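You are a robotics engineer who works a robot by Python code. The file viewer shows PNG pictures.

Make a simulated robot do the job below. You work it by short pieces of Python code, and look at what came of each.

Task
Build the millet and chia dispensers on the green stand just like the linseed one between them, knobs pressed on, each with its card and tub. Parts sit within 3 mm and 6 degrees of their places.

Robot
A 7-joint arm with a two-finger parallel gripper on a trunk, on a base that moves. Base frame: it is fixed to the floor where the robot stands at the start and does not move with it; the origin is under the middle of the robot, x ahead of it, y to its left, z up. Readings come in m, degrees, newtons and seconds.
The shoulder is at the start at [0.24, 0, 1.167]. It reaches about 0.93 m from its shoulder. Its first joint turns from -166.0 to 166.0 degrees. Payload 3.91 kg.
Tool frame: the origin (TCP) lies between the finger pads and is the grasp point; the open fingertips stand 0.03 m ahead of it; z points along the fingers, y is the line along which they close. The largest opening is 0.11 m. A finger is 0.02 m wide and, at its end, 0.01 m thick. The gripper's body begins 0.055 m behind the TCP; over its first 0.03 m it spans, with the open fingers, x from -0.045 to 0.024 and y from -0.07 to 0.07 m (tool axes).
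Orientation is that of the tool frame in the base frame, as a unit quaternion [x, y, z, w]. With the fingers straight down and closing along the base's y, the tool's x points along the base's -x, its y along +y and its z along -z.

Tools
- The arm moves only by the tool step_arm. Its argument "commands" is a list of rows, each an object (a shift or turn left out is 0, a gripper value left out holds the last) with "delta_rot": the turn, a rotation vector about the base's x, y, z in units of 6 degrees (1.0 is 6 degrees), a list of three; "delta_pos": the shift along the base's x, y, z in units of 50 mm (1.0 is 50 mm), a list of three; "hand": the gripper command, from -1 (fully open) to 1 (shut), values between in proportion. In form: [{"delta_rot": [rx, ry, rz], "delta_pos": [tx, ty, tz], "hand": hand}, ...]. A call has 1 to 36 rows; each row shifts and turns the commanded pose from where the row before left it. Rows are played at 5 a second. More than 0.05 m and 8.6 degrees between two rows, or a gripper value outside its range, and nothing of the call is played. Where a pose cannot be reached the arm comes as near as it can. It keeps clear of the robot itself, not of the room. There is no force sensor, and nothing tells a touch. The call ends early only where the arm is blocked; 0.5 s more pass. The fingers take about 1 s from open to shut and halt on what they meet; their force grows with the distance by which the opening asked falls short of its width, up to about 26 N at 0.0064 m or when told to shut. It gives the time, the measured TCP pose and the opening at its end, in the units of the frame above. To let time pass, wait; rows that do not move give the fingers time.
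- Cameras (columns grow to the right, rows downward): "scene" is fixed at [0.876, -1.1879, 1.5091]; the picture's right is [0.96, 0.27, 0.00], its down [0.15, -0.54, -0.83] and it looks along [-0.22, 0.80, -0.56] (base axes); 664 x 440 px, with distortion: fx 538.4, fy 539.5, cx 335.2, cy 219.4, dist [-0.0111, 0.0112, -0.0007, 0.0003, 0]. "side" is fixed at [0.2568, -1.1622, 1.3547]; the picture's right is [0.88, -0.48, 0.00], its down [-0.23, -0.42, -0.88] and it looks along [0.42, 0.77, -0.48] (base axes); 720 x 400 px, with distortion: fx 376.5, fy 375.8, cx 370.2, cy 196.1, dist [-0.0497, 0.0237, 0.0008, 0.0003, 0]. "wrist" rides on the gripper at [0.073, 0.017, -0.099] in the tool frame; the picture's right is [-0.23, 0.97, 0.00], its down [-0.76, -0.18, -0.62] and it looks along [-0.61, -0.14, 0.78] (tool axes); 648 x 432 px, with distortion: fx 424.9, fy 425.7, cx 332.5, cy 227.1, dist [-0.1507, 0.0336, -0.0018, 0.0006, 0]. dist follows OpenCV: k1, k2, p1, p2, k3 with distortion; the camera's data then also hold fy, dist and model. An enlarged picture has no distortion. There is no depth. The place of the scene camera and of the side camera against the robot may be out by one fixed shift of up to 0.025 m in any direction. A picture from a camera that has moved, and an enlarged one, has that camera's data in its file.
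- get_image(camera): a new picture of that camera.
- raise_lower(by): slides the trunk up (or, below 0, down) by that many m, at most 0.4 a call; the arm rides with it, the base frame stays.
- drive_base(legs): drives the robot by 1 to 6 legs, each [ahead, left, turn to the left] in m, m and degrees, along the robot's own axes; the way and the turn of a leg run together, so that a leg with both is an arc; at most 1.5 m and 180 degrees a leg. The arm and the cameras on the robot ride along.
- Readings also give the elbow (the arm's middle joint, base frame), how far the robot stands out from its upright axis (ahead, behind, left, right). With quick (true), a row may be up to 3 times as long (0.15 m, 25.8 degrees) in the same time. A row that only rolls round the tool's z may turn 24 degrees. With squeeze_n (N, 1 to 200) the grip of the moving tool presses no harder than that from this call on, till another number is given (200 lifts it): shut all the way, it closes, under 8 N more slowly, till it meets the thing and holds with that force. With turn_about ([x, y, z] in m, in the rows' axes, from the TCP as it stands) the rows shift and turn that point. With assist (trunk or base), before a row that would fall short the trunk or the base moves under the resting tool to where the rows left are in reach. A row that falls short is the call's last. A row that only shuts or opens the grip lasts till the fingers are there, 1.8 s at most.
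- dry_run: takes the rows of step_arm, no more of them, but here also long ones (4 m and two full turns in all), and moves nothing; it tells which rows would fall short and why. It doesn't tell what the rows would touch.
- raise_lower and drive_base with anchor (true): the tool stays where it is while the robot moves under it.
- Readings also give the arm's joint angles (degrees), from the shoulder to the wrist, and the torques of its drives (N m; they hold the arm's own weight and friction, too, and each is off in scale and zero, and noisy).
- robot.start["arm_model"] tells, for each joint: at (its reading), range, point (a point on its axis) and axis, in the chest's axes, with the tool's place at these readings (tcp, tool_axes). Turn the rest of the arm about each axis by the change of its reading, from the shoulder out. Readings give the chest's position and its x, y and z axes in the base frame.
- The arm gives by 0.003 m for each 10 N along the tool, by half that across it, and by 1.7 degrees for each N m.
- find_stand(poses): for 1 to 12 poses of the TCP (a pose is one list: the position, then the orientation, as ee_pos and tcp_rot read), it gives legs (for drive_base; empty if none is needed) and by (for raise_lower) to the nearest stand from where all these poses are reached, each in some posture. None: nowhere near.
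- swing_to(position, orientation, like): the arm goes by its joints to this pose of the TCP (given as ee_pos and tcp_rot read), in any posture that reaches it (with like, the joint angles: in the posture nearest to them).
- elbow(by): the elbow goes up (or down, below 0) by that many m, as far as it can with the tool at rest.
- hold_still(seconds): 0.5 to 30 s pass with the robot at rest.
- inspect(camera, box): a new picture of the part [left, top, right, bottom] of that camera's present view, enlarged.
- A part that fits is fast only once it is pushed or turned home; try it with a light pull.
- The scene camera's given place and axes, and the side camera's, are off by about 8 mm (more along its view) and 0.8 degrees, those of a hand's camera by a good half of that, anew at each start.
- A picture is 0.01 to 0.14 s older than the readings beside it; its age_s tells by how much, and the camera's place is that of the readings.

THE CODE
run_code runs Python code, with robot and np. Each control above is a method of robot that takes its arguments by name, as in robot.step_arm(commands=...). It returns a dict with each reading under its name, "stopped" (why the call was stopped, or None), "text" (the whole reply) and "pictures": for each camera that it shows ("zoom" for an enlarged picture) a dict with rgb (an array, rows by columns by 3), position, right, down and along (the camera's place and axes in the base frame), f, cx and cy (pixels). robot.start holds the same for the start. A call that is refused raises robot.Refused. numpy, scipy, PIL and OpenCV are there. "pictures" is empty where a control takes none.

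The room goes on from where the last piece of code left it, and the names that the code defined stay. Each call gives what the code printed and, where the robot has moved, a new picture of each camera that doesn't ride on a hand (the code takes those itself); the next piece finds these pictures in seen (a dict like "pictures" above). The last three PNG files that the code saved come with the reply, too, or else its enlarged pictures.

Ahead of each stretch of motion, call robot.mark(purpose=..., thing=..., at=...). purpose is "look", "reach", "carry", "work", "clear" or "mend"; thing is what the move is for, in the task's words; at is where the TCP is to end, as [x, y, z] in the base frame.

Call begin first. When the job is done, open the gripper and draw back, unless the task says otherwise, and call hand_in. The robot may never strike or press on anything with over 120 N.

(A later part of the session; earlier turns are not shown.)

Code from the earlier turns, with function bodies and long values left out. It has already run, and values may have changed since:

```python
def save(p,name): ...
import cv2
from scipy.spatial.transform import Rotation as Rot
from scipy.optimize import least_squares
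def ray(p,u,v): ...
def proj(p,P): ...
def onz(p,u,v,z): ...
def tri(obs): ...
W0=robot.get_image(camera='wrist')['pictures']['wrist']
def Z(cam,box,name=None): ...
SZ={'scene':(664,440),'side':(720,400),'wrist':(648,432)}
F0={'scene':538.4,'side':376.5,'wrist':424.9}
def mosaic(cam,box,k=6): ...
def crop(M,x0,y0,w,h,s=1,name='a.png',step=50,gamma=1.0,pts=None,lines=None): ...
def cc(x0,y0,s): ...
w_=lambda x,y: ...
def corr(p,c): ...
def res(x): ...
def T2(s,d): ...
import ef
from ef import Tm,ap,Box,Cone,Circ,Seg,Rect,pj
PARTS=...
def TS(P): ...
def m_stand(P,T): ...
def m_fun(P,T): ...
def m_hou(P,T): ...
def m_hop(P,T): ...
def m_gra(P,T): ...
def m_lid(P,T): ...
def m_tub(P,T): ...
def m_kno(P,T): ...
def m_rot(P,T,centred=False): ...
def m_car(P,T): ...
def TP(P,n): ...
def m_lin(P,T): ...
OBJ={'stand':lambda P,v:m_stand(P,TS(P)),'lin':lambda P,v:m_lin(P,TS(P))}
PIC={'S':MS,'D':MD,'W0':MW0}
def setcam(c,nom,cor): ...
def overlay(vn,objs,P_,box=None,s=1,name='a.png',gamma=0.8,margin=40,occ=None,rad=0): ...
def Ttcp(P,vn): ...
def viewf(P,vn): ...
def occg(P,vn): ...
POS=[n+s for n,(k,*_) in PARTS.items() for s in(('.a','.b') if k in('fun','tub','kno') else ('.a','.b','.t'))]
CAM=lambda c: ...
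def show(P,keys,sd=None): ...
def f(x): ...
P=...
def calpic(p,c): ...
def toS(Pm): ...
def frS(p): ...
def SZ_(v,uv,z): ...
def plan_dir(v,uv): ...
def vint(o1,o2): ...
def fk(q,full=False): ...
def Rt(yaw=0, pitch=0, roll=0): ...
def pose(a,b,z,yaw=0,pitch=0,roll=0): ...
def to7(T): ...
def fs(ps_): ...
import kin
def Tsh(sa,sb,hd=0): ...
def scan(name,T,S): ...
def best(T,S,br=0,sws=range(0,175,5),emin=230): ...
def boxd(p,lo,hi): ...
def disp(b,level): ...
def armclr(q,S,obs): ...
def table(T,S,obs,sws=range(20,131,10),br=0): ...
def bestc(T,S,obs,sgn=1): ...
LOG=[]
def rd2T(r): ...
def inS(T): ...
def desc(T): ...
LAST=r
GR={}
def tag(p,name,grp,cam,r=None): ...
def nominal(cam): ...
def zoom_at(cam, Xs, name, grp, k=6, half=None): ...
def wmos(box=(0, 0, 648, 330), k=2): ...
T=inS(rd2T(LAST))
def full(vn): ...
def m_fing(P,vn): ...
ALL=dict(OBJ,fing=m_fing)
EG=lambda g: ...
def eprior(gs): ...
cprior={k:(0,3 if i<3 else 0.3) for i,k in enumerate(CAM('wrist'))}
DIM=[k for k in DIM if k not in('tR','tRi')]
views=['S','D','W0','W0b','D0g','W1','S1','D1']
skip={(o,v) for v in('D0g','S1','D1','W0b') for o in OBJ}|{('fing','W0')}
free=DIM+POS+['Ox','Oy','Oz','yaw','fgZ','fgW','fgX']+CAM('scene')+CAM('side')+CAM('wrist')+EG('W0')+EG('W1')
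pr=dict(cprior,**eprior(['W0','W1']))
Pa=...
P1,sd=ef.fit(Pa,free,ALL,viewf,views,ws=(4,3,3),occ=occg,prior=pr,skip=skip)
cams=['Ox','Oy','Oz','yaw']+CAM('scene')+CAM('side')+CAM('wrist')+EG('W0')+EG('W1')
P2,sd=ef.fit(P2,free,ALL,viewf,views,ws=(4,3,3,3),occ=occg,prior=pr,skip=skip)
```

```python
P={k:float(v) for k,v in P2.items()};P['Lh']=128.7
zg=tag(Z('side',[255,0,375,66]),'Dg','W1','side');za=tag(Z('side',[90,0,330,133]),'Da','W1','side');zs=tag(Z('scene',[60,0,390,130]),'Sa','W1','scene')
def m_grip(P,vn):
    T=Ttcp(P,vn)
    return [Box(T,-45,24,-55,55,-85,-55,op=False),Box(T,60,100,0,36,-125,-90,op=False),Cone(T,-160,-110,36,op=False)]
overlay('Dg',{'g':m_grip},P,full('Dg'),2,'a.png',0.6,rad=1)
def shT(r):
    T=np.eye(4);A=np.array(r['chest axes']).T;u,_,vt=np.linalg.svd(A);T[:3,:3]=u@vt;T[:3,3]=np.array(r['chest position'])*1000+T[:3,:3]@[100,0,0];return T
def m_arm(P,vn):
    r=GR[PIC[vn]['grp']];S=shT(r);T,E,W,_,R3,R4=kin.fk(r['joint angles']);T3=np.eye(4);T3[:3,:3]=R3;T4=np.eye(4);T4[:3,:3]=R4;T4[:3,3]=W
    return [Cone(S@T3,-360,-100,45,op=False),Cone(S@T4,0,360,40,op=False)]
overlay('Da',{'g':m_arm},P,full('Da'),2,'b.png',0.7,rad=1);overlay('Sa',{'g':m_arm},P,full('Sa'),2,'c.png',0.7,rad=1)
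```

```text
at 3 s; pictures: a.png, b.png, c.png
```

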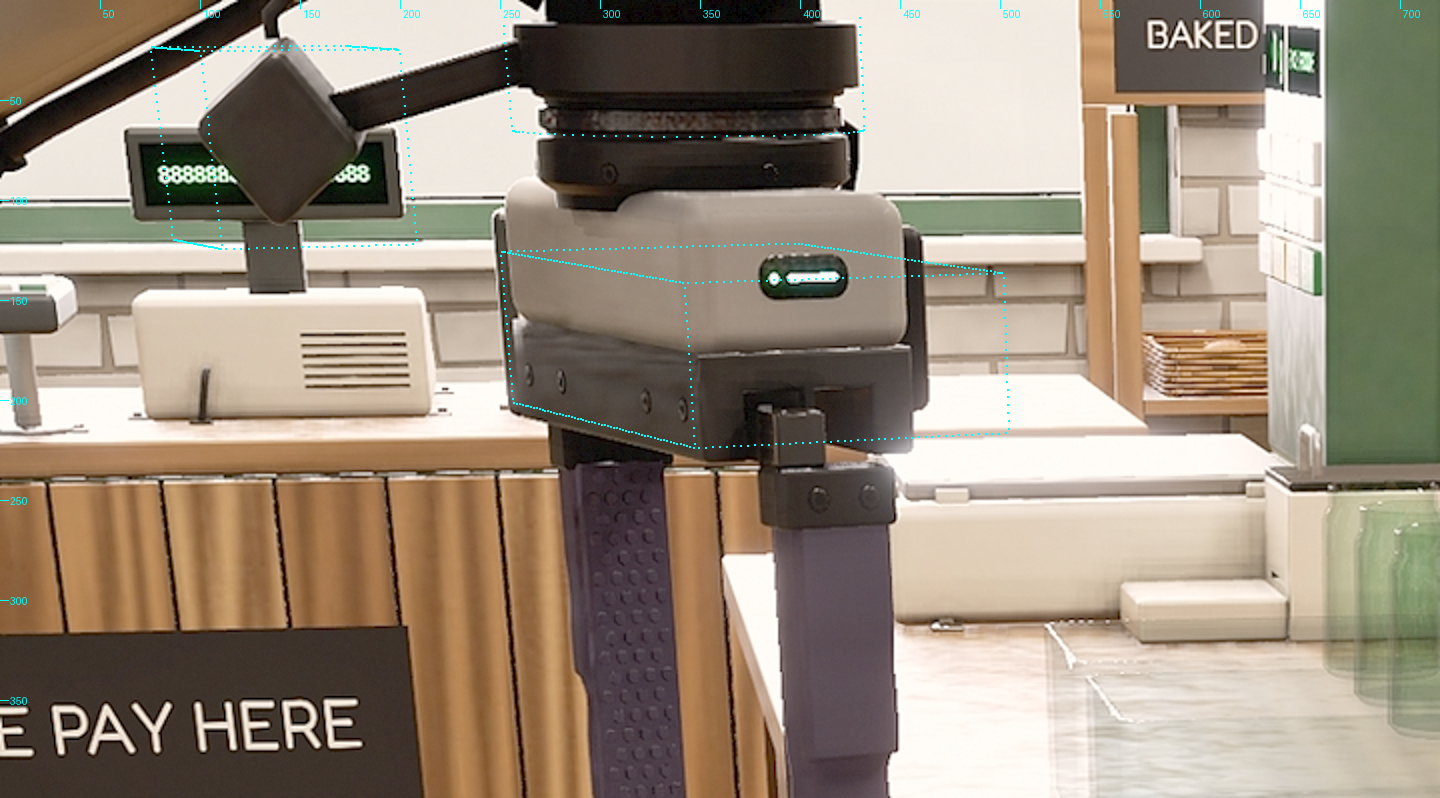

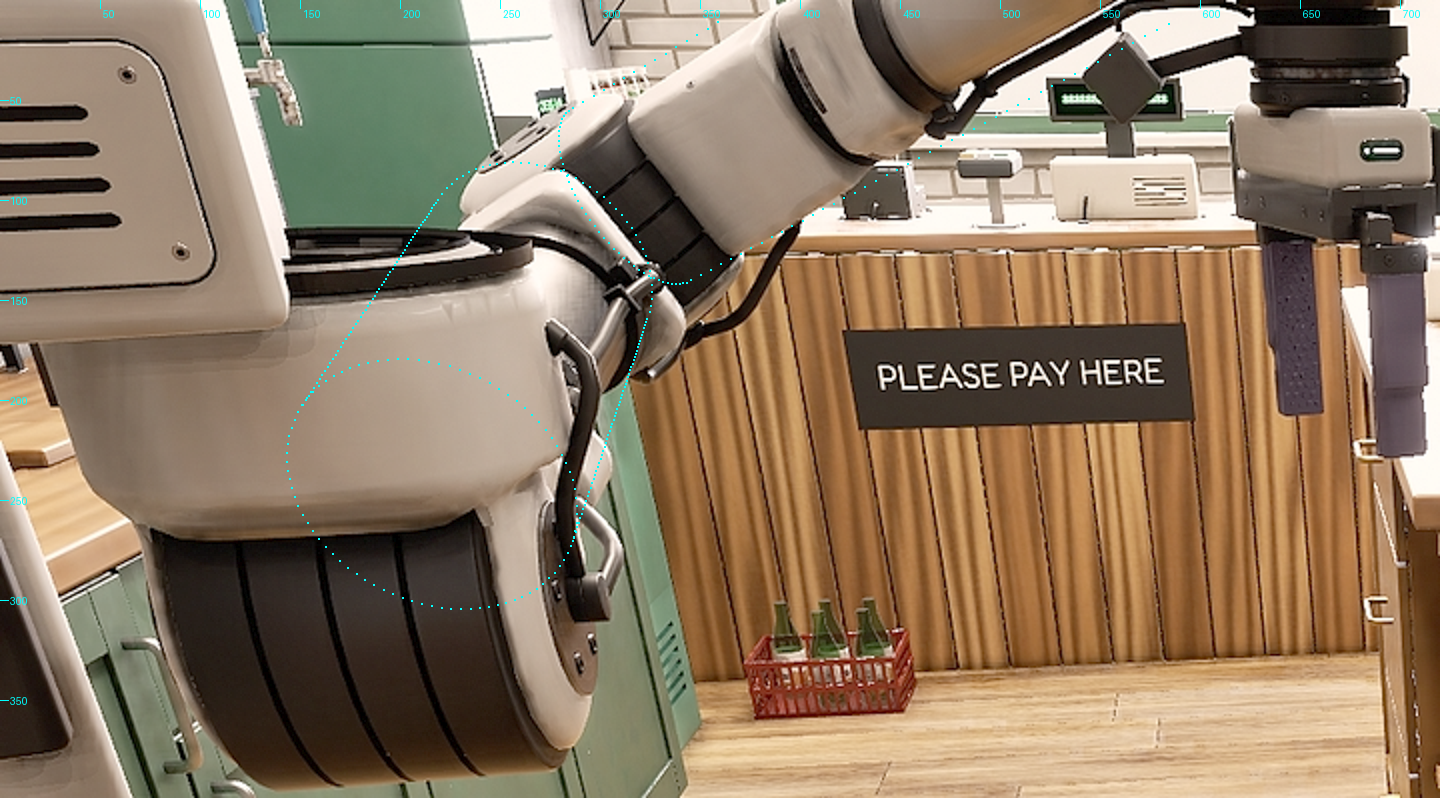

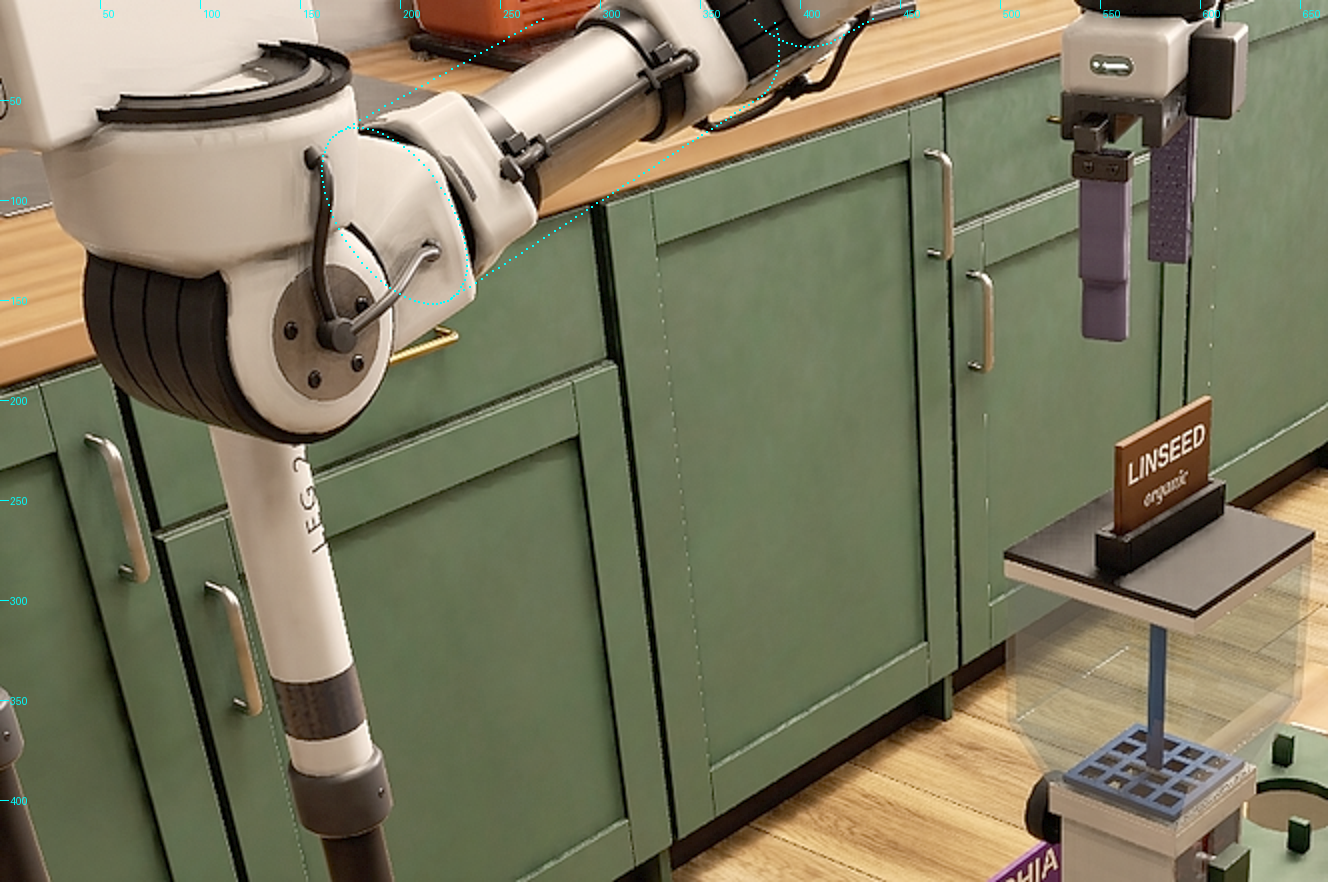

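```python
from scipy.spatial.transform import Slerp
from scipy.ndimage import gaussian_filter1d
def ortho(T):
    T=T.copy();u,_,vt=np.linalg.svd(T[:3,:3]);T[:3,:3]=u@vt;return T
ST=dict(cmd=Ttcp(P,'W1'),w=110.,held=None,hT=None)
def cur(): return inS(ST['cmd'])
def hand(w): return float(np.clip(1-w/55.,-1,1))
def plan(wps,T0=None,w0=None,sm=0.22):
    # wps: (T in stand frame, speed mm/s, opening or None); smoothed in time so corners flow
    T0=cur() if T0 is None else T0;Ts=[T0];ws=[ST['w'] if w0 is None else w0];ts=[0.]
    for wp in wps:
        T,v=wp[0],wp[1];w=wp[2] if len(wp)>2 and wp[2] is not None else ws[-1]
        d=np.linalg.norm(T[:3,3]-Ts[-1][:3,3]);a=np.degrees(Rot.from_matrix(T[:3,:3]@Ts[-1][:3,:3].T).magnitude())
        ts.append(ts[-1]+max(d/v,a/min(40,max(v/3,4)),0.1));Ts.append(T);ws.append(w)
    pad=2*sm;n=int(np.ceil((ts[-1]+2*pad)/0.2));tot=n*0.2;ts=np.array(ts)*(tot-2*pad)/ts[-1]+pad
    tt=np.linspace(0,tot,n*20+1);tc=np.clip(tt,ts[0],ts[-1])
    X=np.stack([np.interp(tc,ts,[T[i,3] for T in Ts]) for i in range(3)]+[np.interp(tc,ts,ws)],1)
    Qn=Slerp(ts,Rot.from_matrix([T[:3,:3] for T in Ts]))(tc).as_quat()
    for i in range(1,len(Qn)):
        if Qn[i]@Qn[i-1]<0: Qn[i]*=-1
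    if sm>0:
        X=gaussian_filter1d(X,sm/0.01,axis=0,mode='nearest',truncate=2.0);Qn=gaussian_filter1d(Qn,sm/0.01,axis=0,mode='nearest',truncate=2.0)
    out=[]
    for i in range(20,len(tt),20):
        T=np.eye(4);T[:3,:3]=Rot.from_quat(Qn[i]).as_matrix();T[:3,3]=X[i,:3];out.append((T,X[i,3]))
    out[-1]=(Ts[-1],ws[-1]);return out
def rows(path,T0=None):
    B=TS(P);pv=ST['cmd'] if T0 is None else T0;R=[]
    for T,w in path:
        T=B@T;R.append({'delta_pos':[round(float(x),6) for x in (T[:3,3]-pv[:3,3])/50],'delta_rot':[round(float(x),6) for x in np.degrees(Rot.from_matrix(T[:3,:3]@pv[:3,:3].T).as_rotvec())/6],'hand':hand(w)});pv=T
    return R
# obstacles: name -> list of (T, lo, hi) in the stand frame
BND=dict(fun=[([-36,-36,0],[36,36,39]),([-27.4,-27.4,0],[27.4,27.4,49])],hou=[([-31.2,-31.2,0],[31.2,31.2,75])],hop=[([-49.2,-49.2,45],[49.2,49.2,130]),([-42,-42,28],[42,42,45]),([-35.2,-35.2,0],[35.2,35.2,28])],
 gra=[([-31,-31,0],[31,31,4]),([-8,-8,0],[8,8,103])],lid=[([-49.4,-49.4,0],[49.4,49.4,12]),([-8,-40,12],[8,40,28])],tub=[([-27,-27,0],[27,27,58])],kno=[([-17,-17,0],[17,17,27.5])],rot=[([-26,-24,0],[26,24,43]),([-51,-5,17],[37,5,27])],car=[([-2,-35,5],[2,35,55])])
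def TPs(n): return Tm((P[n+'.a'],P[n+'.b'],P[n+'.z']),P[n+'.rx'],P[n+'.ry'],P[n+'.t'])
def obstacles():
    I=np.eye(4);o={'table':[(I,[-188,-497,-40],[329,497,0])],'shelf':[(I,[338,140,-500],[700,900,1200])],'locker':[(I,[385,-700,-500],[900,140,1200])],
     'stand':[(I,[-54,-210,117],[60,210,125]),(I,[-54,-210,102],[-50,210,125]),(I,[46,-210,0],[60,210,125]),(I,[-60,-210,0],[60,210,10])],
     'posts':[(I,[38,b-12,125],[48,b+12,179]) for b in(-135,0,135)],'pegs':[(I,[i*26-5,b+j*35.7-3.3,125],[i*26+5,b+j*35.7+3.3,144]) for b in(-135,135) for i in(-1,1) for j in(-1,1)],
     'lin':[(I,[-36,-39,125],[38,39,208]),(I,[-43,-43,208],[43,43,238]),(I,[-49.5,-49.5,238],[49.5,49.5,327]),(I,[-8,-40,326],[8,40,343]),(I,[-2,-35,326],[2,35,379]),(I,[-64,-17,152],[-31,17,186])],
     'holders':[(I,[-162,b-42,0],[-138,b+42,15]) for b in(-100,100)]}
    for n,(k,*_) in PARTS.items():
        if n!=ST['held']: o[n]=[(TPs(n),lo,hi) for lo,hi in BND[k]]
    return o
def boxpts(lo,hi,ds=8):
    g=[np.linspace(l,h,max(2,int(abs(h-l)/ds)+2)) for l,h in zip(lo,hi)];G=np.stack(np.meshgrid(*g,indexing='ij'),-1);m=np.zeros(G.shape[:3],bool);m[[0,-1]]=1;m[:,[0,-1]]=1;m[:,:,[0,-1]]=1;return G[m]
BODY=np.r_[boxpts([-22,-57,-100],[25,57,-55]),boxpts([-45,-22,-100],[-22,22,-55])];CAMB=np.r_[boxpts([64,4,-127],[98,34,-92]),boxpts([30,0,-128],[70,22,-112])]
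def handpts(w):
    h=w/2;f=np.r_[boxpts([-10,h,8],[10,h+10,30],5),boxpts([-10,h,-45],[10,h+14,8],6),boxpts([-12,h,-57],[12,h+16,-43])];return np.r_[f,f*[1,-1,1]]
def mind(pts,o):
    best=1e9
    for T,lo,hi in o:
        L=(pts[:,:3]-T[:3,3])@T[:3,:3];q=np.maximum(np.array(lo)-L,L-np.array(hi));d=np.linalg.norm(np.maximum(q,0),axis=1)+np.minimum(q.max(1),0)
        best=min(best,(d-(pts[:,3] if pts.shape[1]>3 else 0)).min())
    return best
def armpts(q,S):
    T,E,W,_,R3,R4=kin.fk(q);t=np.linspace(0,1,19)[:,None];E1=R3@[0,0,-360.];E2=W+R4@[0,0,360.]
    p=np.r_[t*E1,E2+t*(W-E2),W+t*95*T[:3,2],[E]];r=np.r_[[48]*19,np.linspace(48,40,19),[38]*19,58]
    return np.c_[ap(S,p),r]
def check(path,q0=None,S=None,lim=25,ignore=()):
    q=np.array(LAST['joint angles'] if q0 is None else q0,float);S=inS(shT(LAST)) if S is None else S;Si=np.linalg.inv(S);ob=obstacles();rep={};mm=np.full(7,999.);emax=0
    pv=None;dense=[]
    for i,(T,w) in enumerate(path):
        if pv is not None:
            for f in(1/3,2/3): Tm_=pv.copy();Tm_[:3,3]=pv[:3,3]*(1-f)+T[:3,3]*f;Tm_[:3,:3]=ortho(pv*(1-f)+T*f)[:3,:3];dense.append((i,Tm_,w))
        dense.append((i,T,w));pv=T
    for i,T,w in dense:
        q,e=kin.track(q,Si@T,4);mm=np.minimum(mm,kin.margin(q));emax=max(emax,e)
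        parts={'arm':armpts(q,S),'body':ap(T,BODY),'cam':ap(T,CAMB),'fing':ap(T,handpts(w if ST['held'] is None else max(w,ST.get('gw',0))))}
        if ST['held']: parts['held']=ap(T@ST['hT'],np.concatenate([boxpts(lo,hi) for lo,hi in BND[PARTS[ST['held']][0]]]))
        for pn,pts in parts.items():
            for on,o in ob.items():
                if on in ignore: continue
                d=mind(pts,o)
                if d<lim and d<rep.get((pn,on),(1e9,))[0]: rep[(pn,on)]=(d,i)
    print('rows',len(path),'| near:',', '.join('%s-%s %.0f@%d'%(*k,*v) for k,v in sorted(rep.items(),key=lambda x:x[1][0])),'| q_end',np.round(q),'elbow',np.round(ap(S,kin.fk(q)[1])),'margins',np.round(mm),'err %.1f'%emax)
    return q
def dry(path):
    R=rows(path)
    if len(R)>36:
        k=int(np.ceil(len(R)/36));R=rows(path[k-1::k]+([path[-1]] if len(path)%k else []))
    t=robot.dry_run(commands=R)['text'];print('dry:',t);return 'every row' in t
def run(path,**kw):
    global LAST
    n=int(np.ceil(len(path)/36));per=int(np.ceil(len(path)/n))
    for i in range(0,len(path),per):
        seg=path[i:i+per];r=robot.step_arm(commands=rows(seg),**kw);LAST=r;ST['cmd']=ortho(TS(P)@seg[-1][0]);ST['w']=seg[-1][1]
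        LOG.append((ST['cmd'].copy(),r))
        if r['stopped']: print('STOPPED',r['text']);break
    status();return r
def status():
    r=LAST;T=inS(rd2T(r));c=cur()
    print('t %.1f read %s | read-cmd %s rot %s | w %.1f | q %s elbow %s trunk %s'%(r['t'],desc(T),np.round(T[:3,3]-c[:3,3],1),np.round(np.degrees(Rot.from_matrix(T[:3,:3]@c[:3,:3].T).as_rotvec()),2),r['grip_width']*1000,r['joint angles'],np.round(toS(r['elbow'])),r['trunk travel left (down, up)']))
def mark(purpose,thing,T): robot.mark(purpose=purpose,thing=thing,at=[round(float(x),4) for x in frS(T[:3,3])])
G=pose(P['fun1.a'],P['fun1.b'],70.5,45)
path=plan([(pose(20,165,340,28),220,95),(pose(150,150,230,42),220,80),(pose(P['fun1.a'],P['fun1.b'],110,45),180,76)])
q=check(path);dry(path);check(plan([(G,60)],path[-1][0],76),q)
```

```text
rows 15 | near:  | q_end [-42.  82.  90.  67.  98.  87. 129.] elbow [-208.  143.  338.] margins [88. 24. 57. 39. 66.  2. 32.] err 0.0
dry: every row is in reach
rows 8 | near: fing-fun1 1@5 | q_end [-41.  79.  91.  65.  99.  84. 130.] elbow [-206.  138.  318.] margins [122.  42.  56.  63.  65.  28.  42.] err 0.0
at 3 s; pictures: scene, side
```

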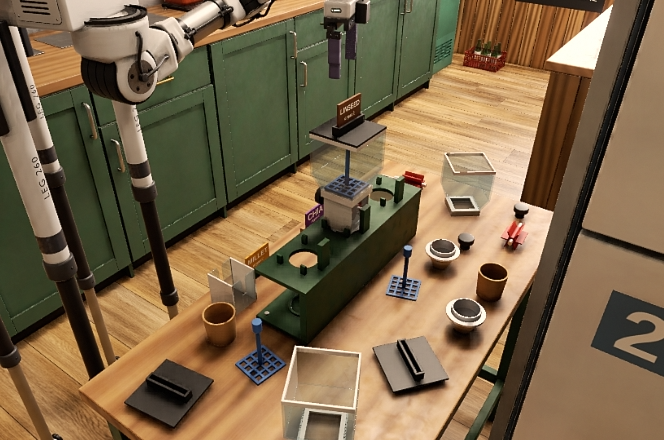

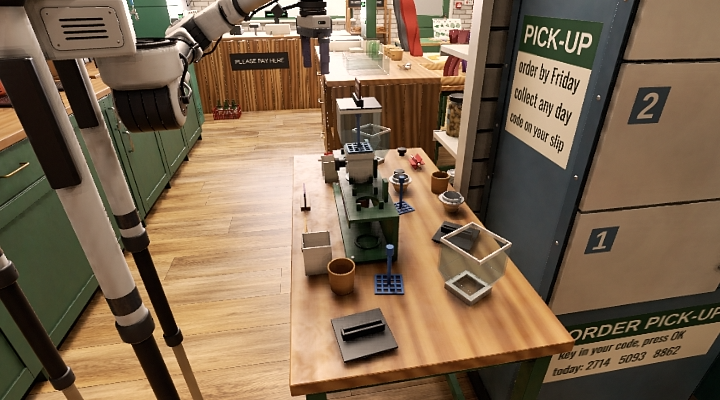

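```python
mark('reach','funnel for the chia dispenser',G)
run(path)
def newgrp(): 
    ST['n']=ST.get('n',1)+1;return 'g%d'%ST['n']
def shots(Xs=None,box=(0,0,648,330),cams=('scene','side'),k=2,kf=6):
    g=newgrp();tag(wmos(box,k),g+'w',g,'wrist');Xs=ap(cur(),[0,0,25]) if Xs is None else Xs;vs=[g+'w']
    for c in cams: zoom_at(c,Xs,g+c[1],g,kf);vs.append(g+c[1])
    GR[g]['cmdT']=ST['cmd'].copy();return g,vs
def ov3(vs,objs,P_,names='abc',gamma=0.7):
    for v,n in zip(vs,names): overlay(v,objs,P_,full(v),1.1 if v.endswith('w') else 1.7,n+'.png',gamma,occ=occg)
g,vs=shots();ov3(vs,ALL,P)
```

```text
t 7.3 read pos [152.91 143.46 108.79] yaw 44.92 pitch 0.25 rollx 0.06 | read-cmd [-0.2  0.6 -1.2] rot [ 0.22 -0.13 -0.08] | w 76.1 | q [-42.2, 86.1, 96.4, 66.9, 91.3, 82.4, 129.0] elbow [-208.  144.  362.] trunk [-0.682, 0.0]
at 7 s; pictures: scene, side, a.png, b.png, c.png
```

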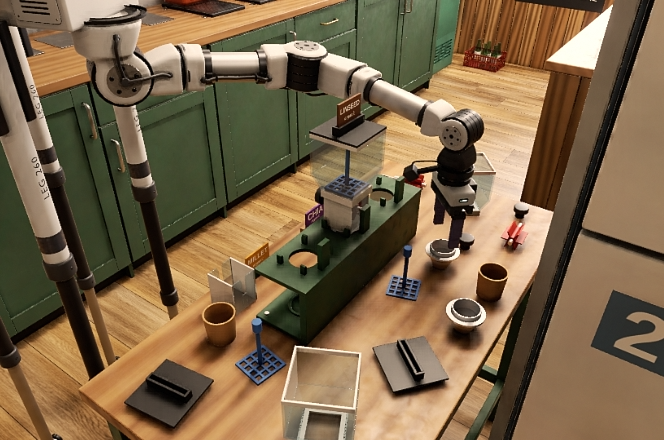

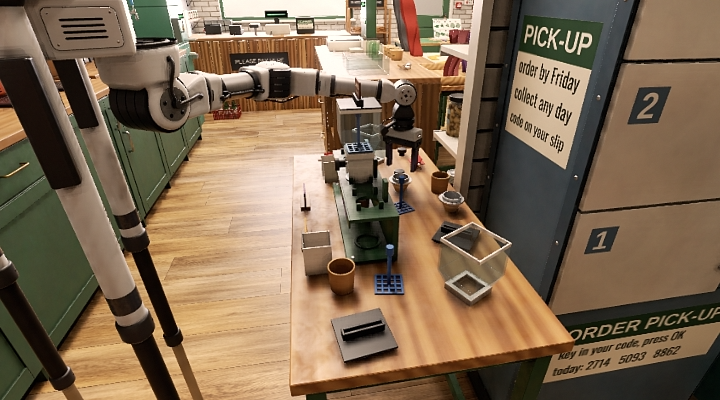

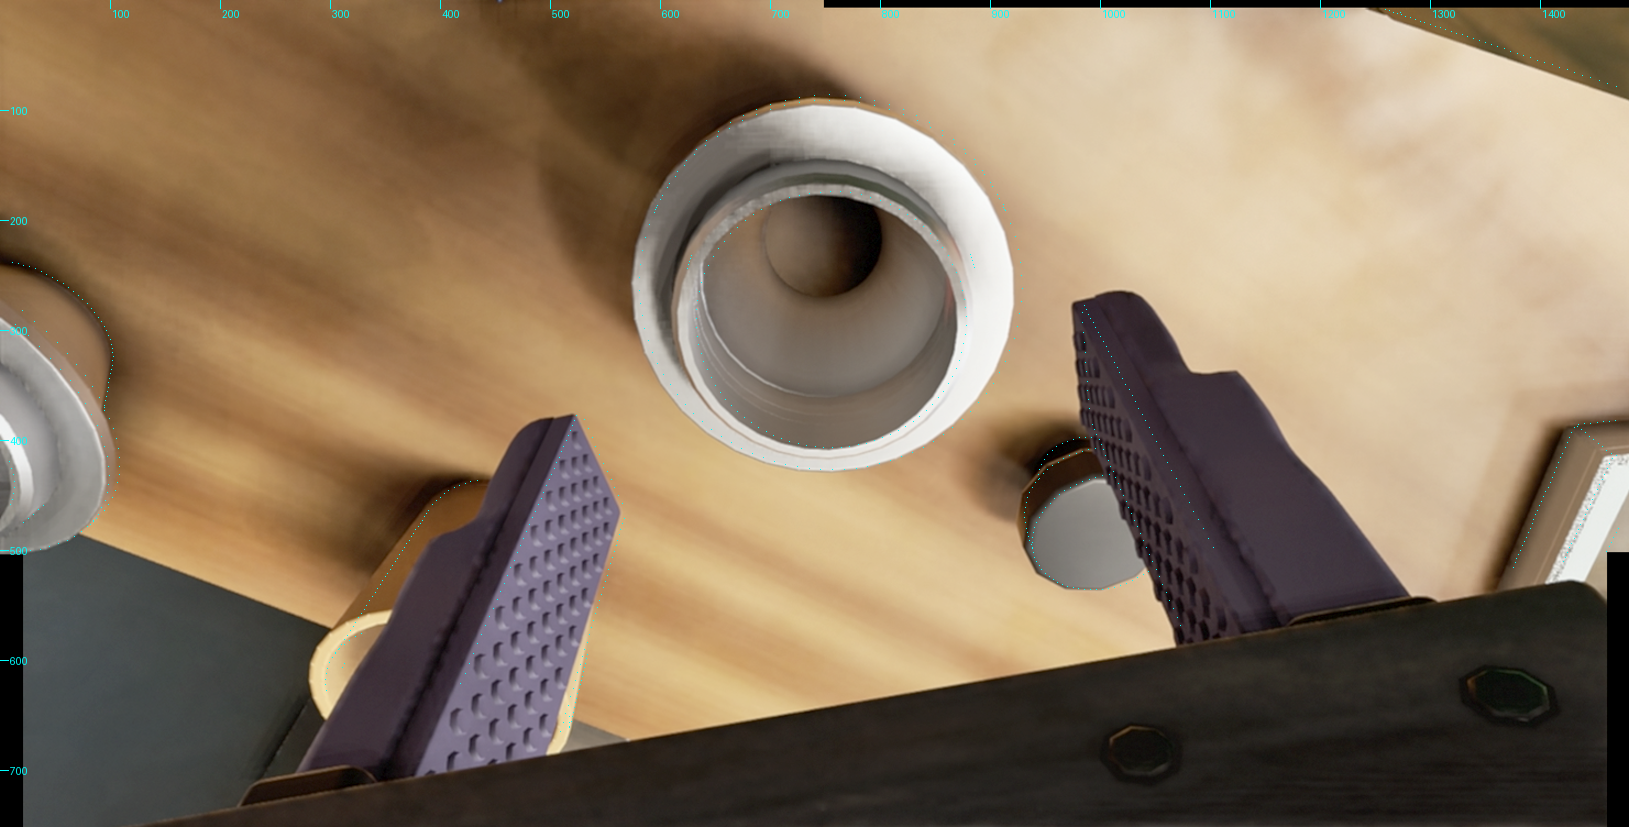

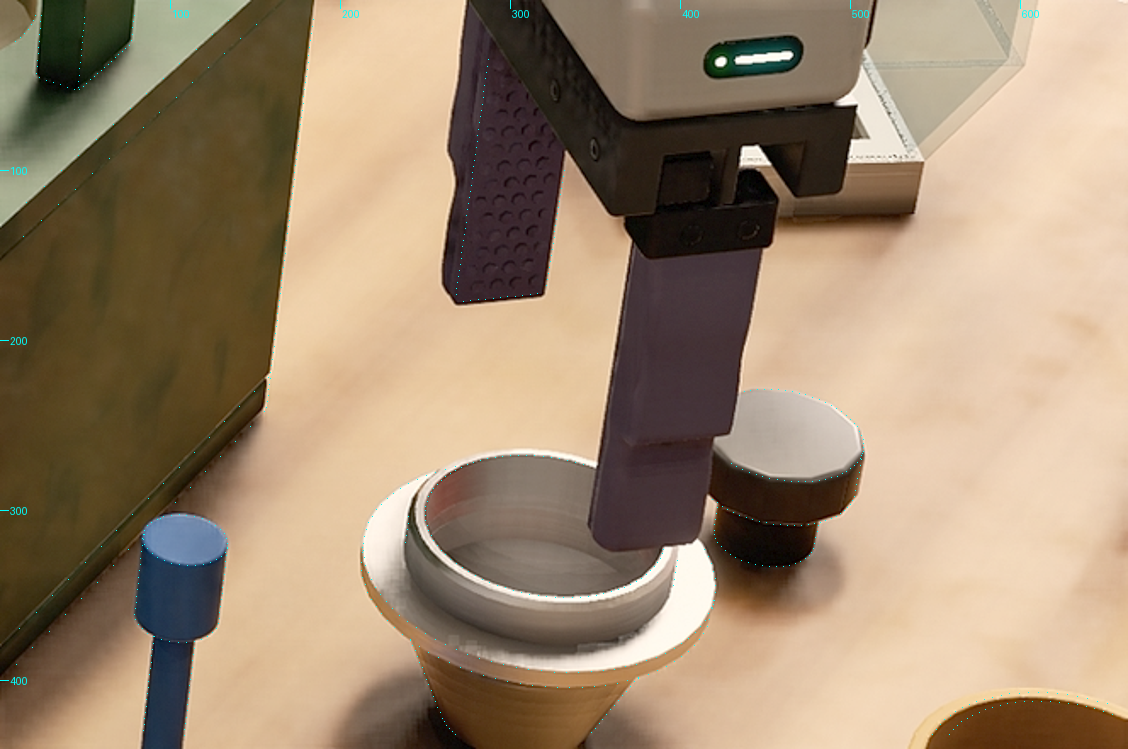

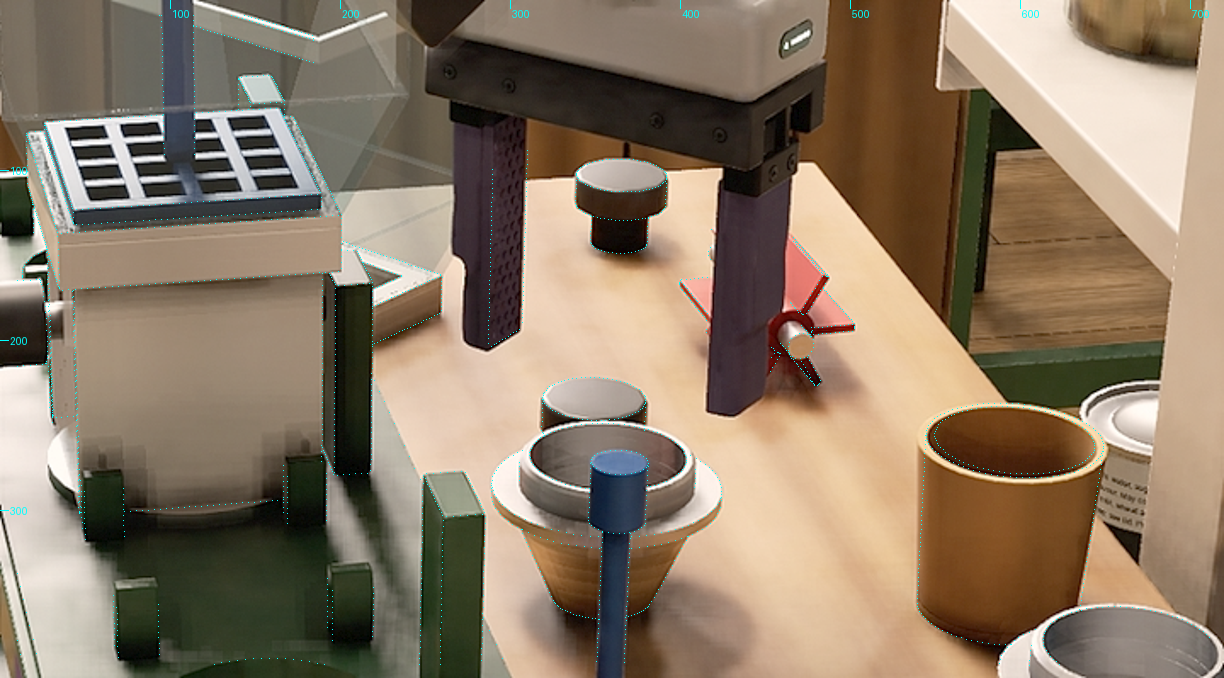

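```python
tag(wmos((0,200,648,432),2),'g2r','g2','wrist')
v=viewf(P,'g2r');Tt=Ttcp(P,'g2r');Ti=np.linalg.inv(Tt)
for uv in [(35,366),(134,355),(465,305),(614,276)]:
    o,d=ray(calpic(W0,'wrist') if False else W0,*uv);T0=rd2T(robot.start);T0i=np.linalg.inv(T0)
    o=ap(Ti,v['C']);A0=np.stack([W0['right'],W0['down'],W0['along']],1);d=Ti[:3,:3]@v['A']@(A0.T@d);print(o+d*(24-o[0])/d[0])
print(ap(Ti,v['C']))
crop(PIC['g2r'],*full('g2r'),1,'a.png',100,0.5)
overlay('g2w',{'f':m_fing},P,(900,230,330,380),3,'b.png',0.5,rad=1);overlay('g2w',{'f':m_fing},P,(280,350,330,380),3,'c.png',0.5,rad=1)
```

```text
[ 24.    -45.052 -63.367]
[ 24.    -25.358 -63.218]
[ 24.     23.543 -62.821]
[ 24.     43.892 -62.677]
[ 69.337  15.602 -99.337]
at 7 s; pictures: a.png, b.png, c.png
```

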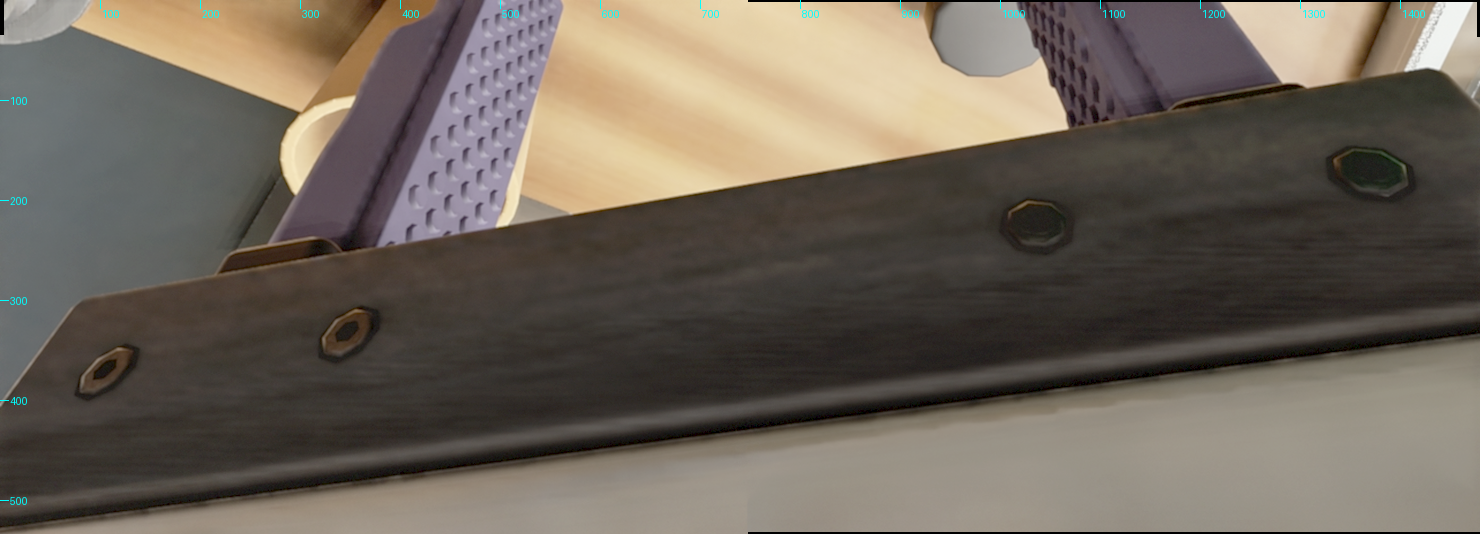

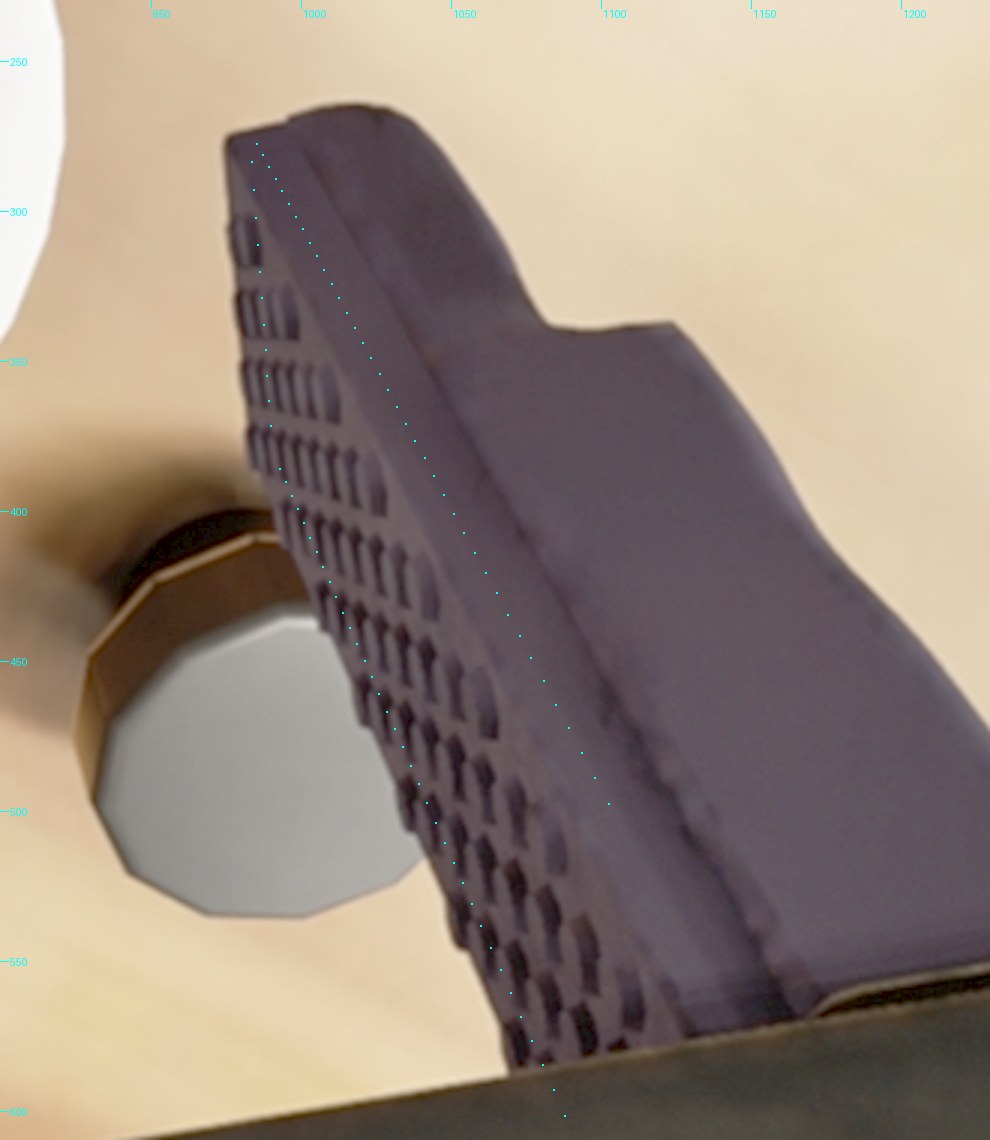

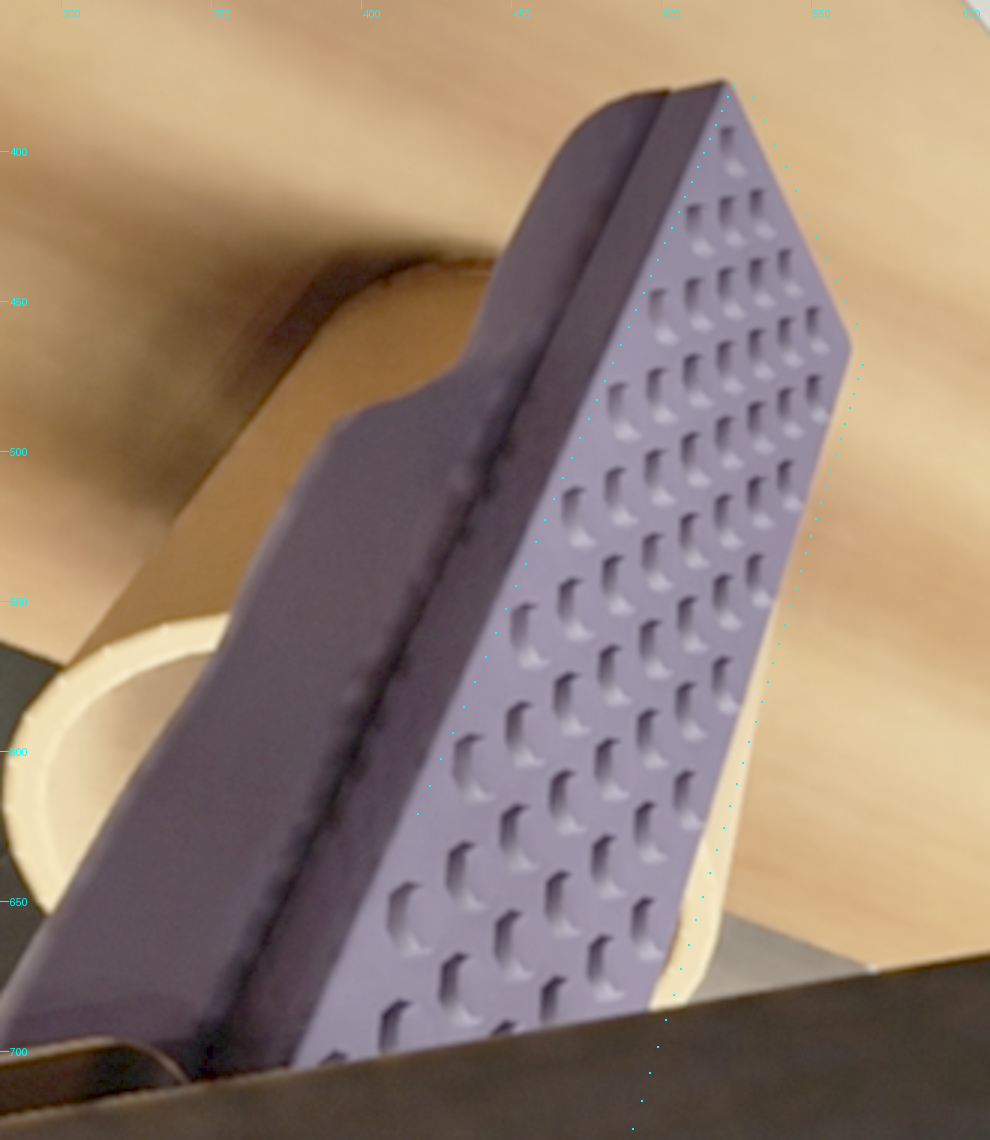

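```python
P.update(sy1=24.5,sy2=44.5,sz=-63.,sx=24.)
SCR=np.array([(107,371),(349,333),(1036,225),(1370,172)],float)
def extra(P):
    T=Ttcp(P,'g2r');pts=ap(T,[(P['sx'],y,P['sz']) for y in(-P['sy2'],-P['sy1'],P['sy1'],P['sy2'])])
    r1=((pj(viewf(P,'g2r'),pts)-SCR)/0.7).ravel()
    T=Ttcp(P,'g2w');h=PIC['g2w']['w']/2+P['fgW'];X=P['fgX'];Zf=P['fgZ']
    pts=ap(T,[(X,h,Zf),(X,-h,Zf),(-X,-h,Zf)]);c1=cc(900,230,3);c2=cc(280,350,3)
    return np.r_[r1,((pj(viewf(P,'g2w'),pts)-np.array([c1(225,134),c2(726,78),c2(854,347)]))/0.7).ravel()]
hk=CAM('wrist')+['sy1','sy2','sz','sx','fgW','fgX','fgZ']
cprior.update(sx=(24,0.5),fgW=(0.2,0.4),fgZ=(30,0.2))
def f(x):
    Q=dict(P);Q.update(zip(hk,x));return np.r_[extra(Q),[(Q[k]-cprior[k][0])/cprior[k][1] for k in hk if k in cprior],[(Q[k]-P[k])/0.1 for k in hk[3:6]]]
s=least_squares(f,[P[k] for k in hk]);P.update(zip(hk,s.x));show(P,hk);print(np.round(s.fun,1))
views=['S','D','W0','W0b','D0g','W1','S1','D1','g2w','g2c','g2i']
groups=['W0','W1','g2'];pr=dict(cprior,**eprior(groups));pr['pitch']=(135,0.02)
cams=['Ox','Oy','Oz','yaw']+CAM('scene')+CAM('side')+hk+[k for g in groups for k in EG(g)]
P1,sd=ef.fit(P,cams,ALL,viewf,views,ws=(10,7,5,4),occ=occg,prior=pr,skip=skip,extra=extra)
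P1,sd=ef.fit(P1,cams+DIM+POS,ALL,viewf,views,ws=(4,3,3),occ=occg,prior=pr,skip=skip,extra=extra)
show(P1,cams,sd);print(np.round(extra(P1),1));show(P1,['fun1.a','fun1.b','fR','cR','cz','fz1'])
overlay('g2w',ALL,P1,(280,50,950,650),1.6,'a.png',0.6,occ=occg,rad=1)
print(desc(inS(Ttcp(P1,'g2w'))))
```

```text
wrist.t0=0.91, wrist.t1=2.60, wrist.t2=0.05, wrist.r0=0.08, wrist.r1=0.44, wrist.r2=0.44, sy1=24.64, sy2=44.98, sz=-63.14, sx=23.71, fgW=0.37, fgX=9.65, fgZ=30.01
[-0.7 -0.3  0.5 -0.4  0.4 -0.2 -0.3  0.8  0.2  0.3  0.6 -0.7 -0.4  0.5
  0.3  0.9  0.   0.3  1.5  1.5 -0.6  0.4 -0.9  0.  -0.1 -0.7  2.3]
{'S': (8684, 0.26), 'D': (8304, 0.26), 'W0': (2641, 0.35), 'W0b': (62, 1.68), 'D0g': (65, 1.04), 'W1': (5099, 0.39), 'S1': (46, 0.63), 'D1': (59, 0.44), 'g2w': (638, 0.44), 'g2c': (607, 0.37), 'g2i': (2219, 0.3)}
{'S': (8602, 0.26), 'D': (8265, 0.25), 'W0': (2605, 0.34), 'W0b': (61, 1.74), 'D0g': (65, 0.96), 'W1': (5048, 0.38), 'S1': (46, 0.65), 'D1': (59, 0.38), 'g2w': (624, 0.42), 'g2c': (602, 0.32), 'g2i': (2200, 0.28)}
Ox=676.59(0.65), Oy=-340.23(0.57), Oz=779.32(0.62), yaw=-19.09(0.07), scene.t0=5.00(1.50), scene.t1=9.16(0.63), scene.t2=-0.58(0.67), scene.r0=0.37(0.01), scene.r1=0.46(0.06), scene.r2=-0.65(0.04), side.t0=-0.52(1.55), side.t1=6.58(0.61), side.t2=19.13(0.67), side.r0=0.23(0.00), side.r1=0.11(0.06), side.r2=-0.00(0.03), wrist.t0=1.38(0.12), wrist.t1=2.90(0.19), wrist.t2=-0.78(0.22), wrist.r0=0.13(0.05), wrist.r1=0.28(0.05), wrist.r2=0.49(0.03), sy1=25.11(0.11), sy2=45.80(0.18), sz=-63.30(0.26), sx=23.16(0.16), fgW=0.56(0.05), fgX=9.71(0.03), fgZ=30.01(0.20), W0.e0=0.94(0.66), W0.e1=-0.76(0.58), W0.e2=-1.07(0.57), W0.e3=0.03(0.04), W0.e4=-0.02(0.06), W0.e5=-0.01(0.06), W1.e0=0.18(0.58), W1.e1=0.46(0.58), W1.e2=0.66(0.57), W1.e3=0.04(0.04), W1.e4=-0.05(0.05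), W1.e5=0.05(0.06), g2.e0=-1.11(0.60), g2.e1=0.26(0.60), g2.e2=0.40(0.57), g2.e3=-0.00(0.04), g2.e4=0.00(0.07), g2.e5=0.04(0.06)
[ 0.   0.1 -0.2 -0.  -0.2 -0.3  0.1  0.2 -1.2 -0.4  0.5 -0.5 -0.2  0.6]
fun1.a=153.05, fun1.b=142.81, fR=35.81, cR=27.39, cz=48.78, fz1=38.70
pos [151.77 143.35 109.19] yaw 44.95 pitch 0.24 rollx 0.06
at 7 s; pictures: a.png
```

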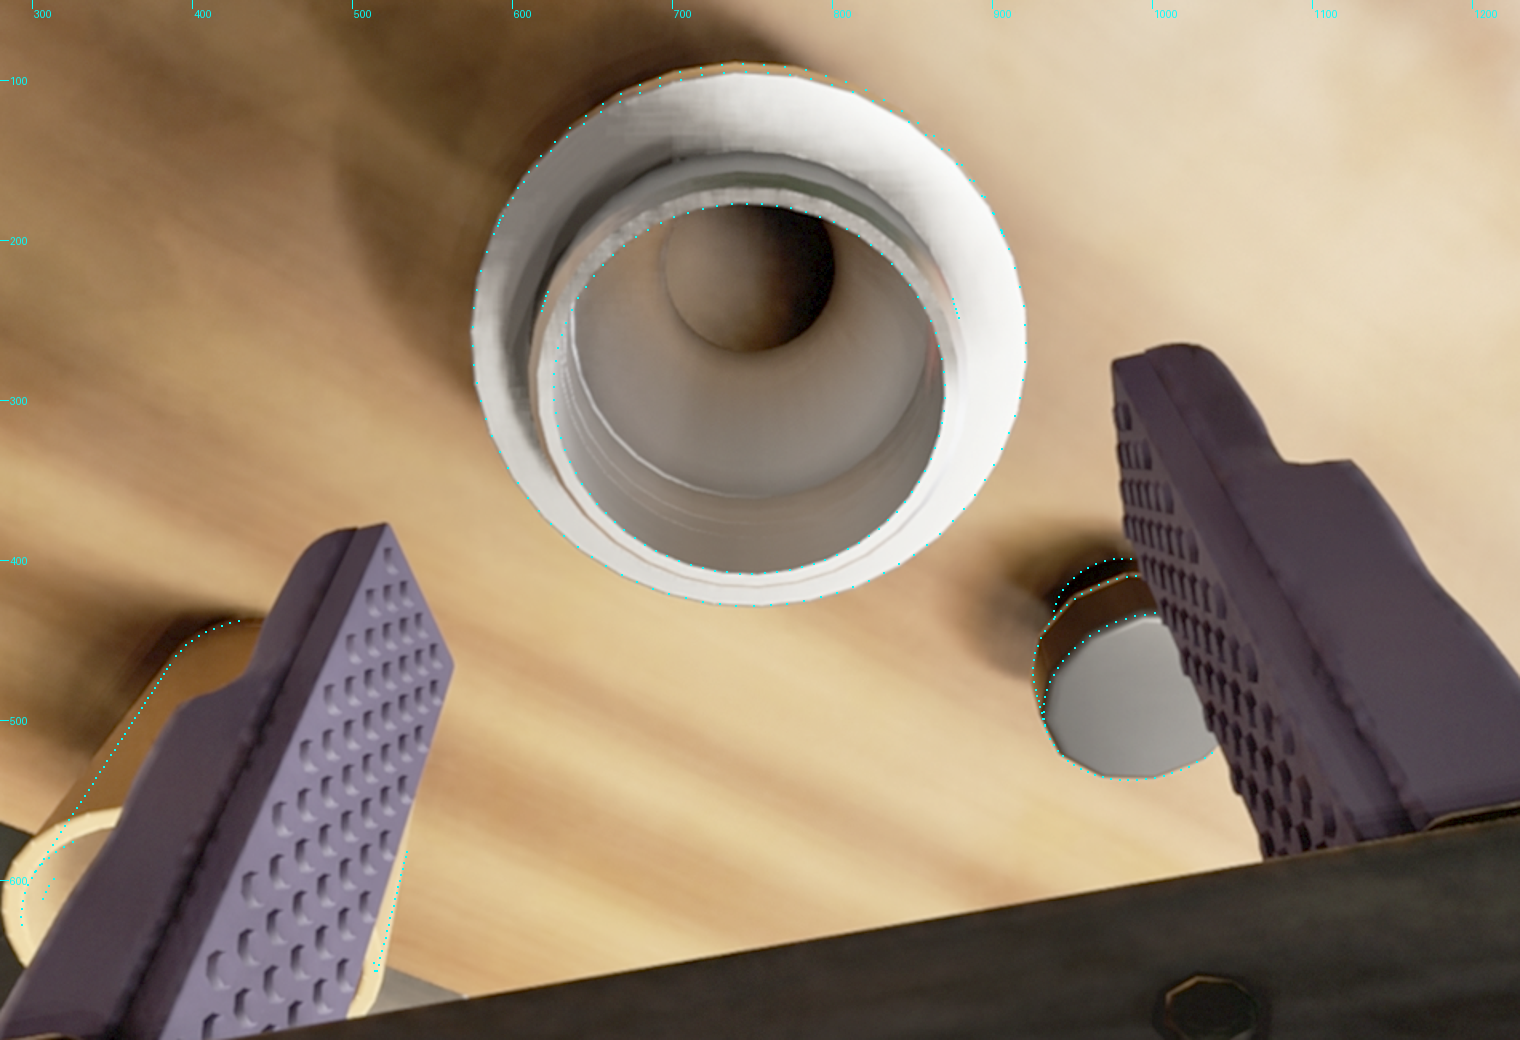

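```python
def occg(P,vn):
    if 'tcp' not in PIC[vn]: return []
    T=Ttcp(P,vn);h=PIC[vn]['w']/2;o=[]
    for s in(-1,1): o+=[Box(T,-10.3,10.3,s*(h+1.6),s*(h+10),-55,30,ed=False),Box(T,-10.3,10.3,s*(h+1.6),s*(h+14),-55,9,ed=False)]
    o+=[Box(T,-22,24,-57,57,-100,-54,ed=False),Box(T,-45,-22,-22,22,-100,-54,ed=False)]
    if PIC[vn]['cam']!='wrist': o+=[Cone(T,-260,-95,42,ed=''),Box(T,62,99,0,36,-127,-90,ed=False)]
    return o
P={k:float(v) for k,v in P1.items()};P.update(tR=28.5,tRi=25.7,tr=25.6)
DIM+=['tR','tRi']
P,sd=ef.fit(P,cams+DIM+POS,ALL,viewf,views,ws=(5,4,3,3),occ=occg,prior=pr,skip=skip,extra=extra)
show(P,cams+['tR','tRi','tr','tZ','tub1.a','tub1.b','tub2.a','tub2.b'],sd)
def rebase(vn):
    A=Ttcp(P,vn);c=GR[PIC[vn]['grp']]['cmdT'];d=A[:3,3]-ST['cmd'][:3,3]
    print('vision pose',desc(inS(A)),'| minus cmd',np.round(TS(P)[:3,:3].T@d,2),np.round(np.degrees(Rot.from_matrix(A[:3,:3]@ST['cmd'][:3,:3].T).as_rotvec()),2))
    ST['off']=ST.get('off',np.zeros(3))+d;ST['cmd']=ortho(A)
rebase('g2w')
G=pose(P['fun1.a'],P['fun1.b'],70.5,45)
def grip(w,n=None,extra_rows=0):
    global LAST
    kw={'squeeze_n':n} if n else {}
    r=robot.step_arm(commands=[{'hand':hand(w)}]*(1+extra_rows),**kw);LAST=r;ST['w']=w;status();return r
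run(plan([(G,60,72)]))
grip(0,15)
g,vs=shots();ov3(vs,ALL,P)
```

```text
{'S': (8710, 0.24), 'D': (8329, 0.23), 'W0': (2778, 0.36), 'W0b': (56, 0.7), 'D0g': (64, 1.37), 'W1': (5137, 0.37), 'S1': (59, 0.58), 'D1': (57, 0.76), 'g2w': (707, 0.38), 'g2c': (679, 0.3), 'g2i': (2281, 0.24)}
Ox=676.26(0.64), Oy=-340.15(0.57), Oz=779.80(0.62), yaw=-19.10(0.07), scene.t0=4.33(1.48), scene.t1=8.72(0.62), scene.t2=-0.83(0.67), scene.r0=0.37(0.01), scene.r1=0.48(0.06), scene.r2=-0.64(0.04), side.t0=-1.18(1.53), side.t1=6.27(0.61), side.t2=18.68(0.67), side.r0=0.23(0.00), side.r1=0.13(0.06), side.r2=0.01(0.03), wrist.t0=1.45(0.12), wrist.t1=3.01(0.19), wrist.t2=-1.29(0.21), wrist.r0=0.13(0.05), wrist.r1=0.26(0.05), wrist.r2=0.51(0.03), sy1=25.25(0.10), sy2=46.07(0.17), sz=-63.56(0.26), sx=23.11(0.16), fgW=0.65(0.05), fgX=9.70(0.02), fgZ=30.01(0.20), W0.e0=1.03(0.66), W0.e1=-0.75(0.58), W0.e2=-0.94(0.57), W0.e3=0.04(0.04), W0.e4=-0.01(0.05), W0.e5=-0.01(0.06), W1.e0=0.09(0.58), W1.e1=0.47(0.58), W1.e2=0.67(0.57), W1.e3=0.04(0.04), W1.e4=-0.05(0.05), W1.e5=0.06(0.06), g2.e0=-1.15(0.60), g2.e1=0.26(0.60), g2.e2=0.32(0.57), g2.e3=0.01(0.04), g2.e4=-0.01(0.06), g2.e5=0.05(0.06), tR=28.93(0.03), tRi=25.83(0.03), tr=24.56(0.04), tZ=57.83(0.05), tub1.a=-79.43(0.05), tub1.b=-279.36(0.09), tub2.a=273.33(0.08), tub2.b=113.33(0.07)
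vision pose pos [153.01 143.92 107.73] yaw 45.28 pitch 0.26 rollx 0.06 | minus cmd [-1.33  0.49 -0.89] [ 0.17 -0.21 -0.04]
t 9.2 read pos [154.25 140.79  70.  ] yaw 45.23 pitch -0.33 rollx -0.39 | read-cmd [ 1.2 -2.  -0.5] rot [-0.51 -0.05  0.23] | w 73.0 | q [-41.1, 83.1, 98.0, 64.5, 92.3, 79.9, 130.0] elbow [-201.  139.  340.] trunk [-0.682, 0.0]
t 11.4 read pos [154.22 140.89  70.  ] yaw 45.23 pitch -0.41 rollx -0.26 | read-cmd [ 1.1 -1.9 -0.5] rot [-0.47  0.11  0.23] | w 54.2 | q [-41.1, 83.1, 98.0, 64.5, 92.3, 79.9, 130.0] elbow [-201.  139.  340.] trunk [-0.682, 0.0]
at 11 s; pictures: scene, side, a.png, b.png, c.png
```

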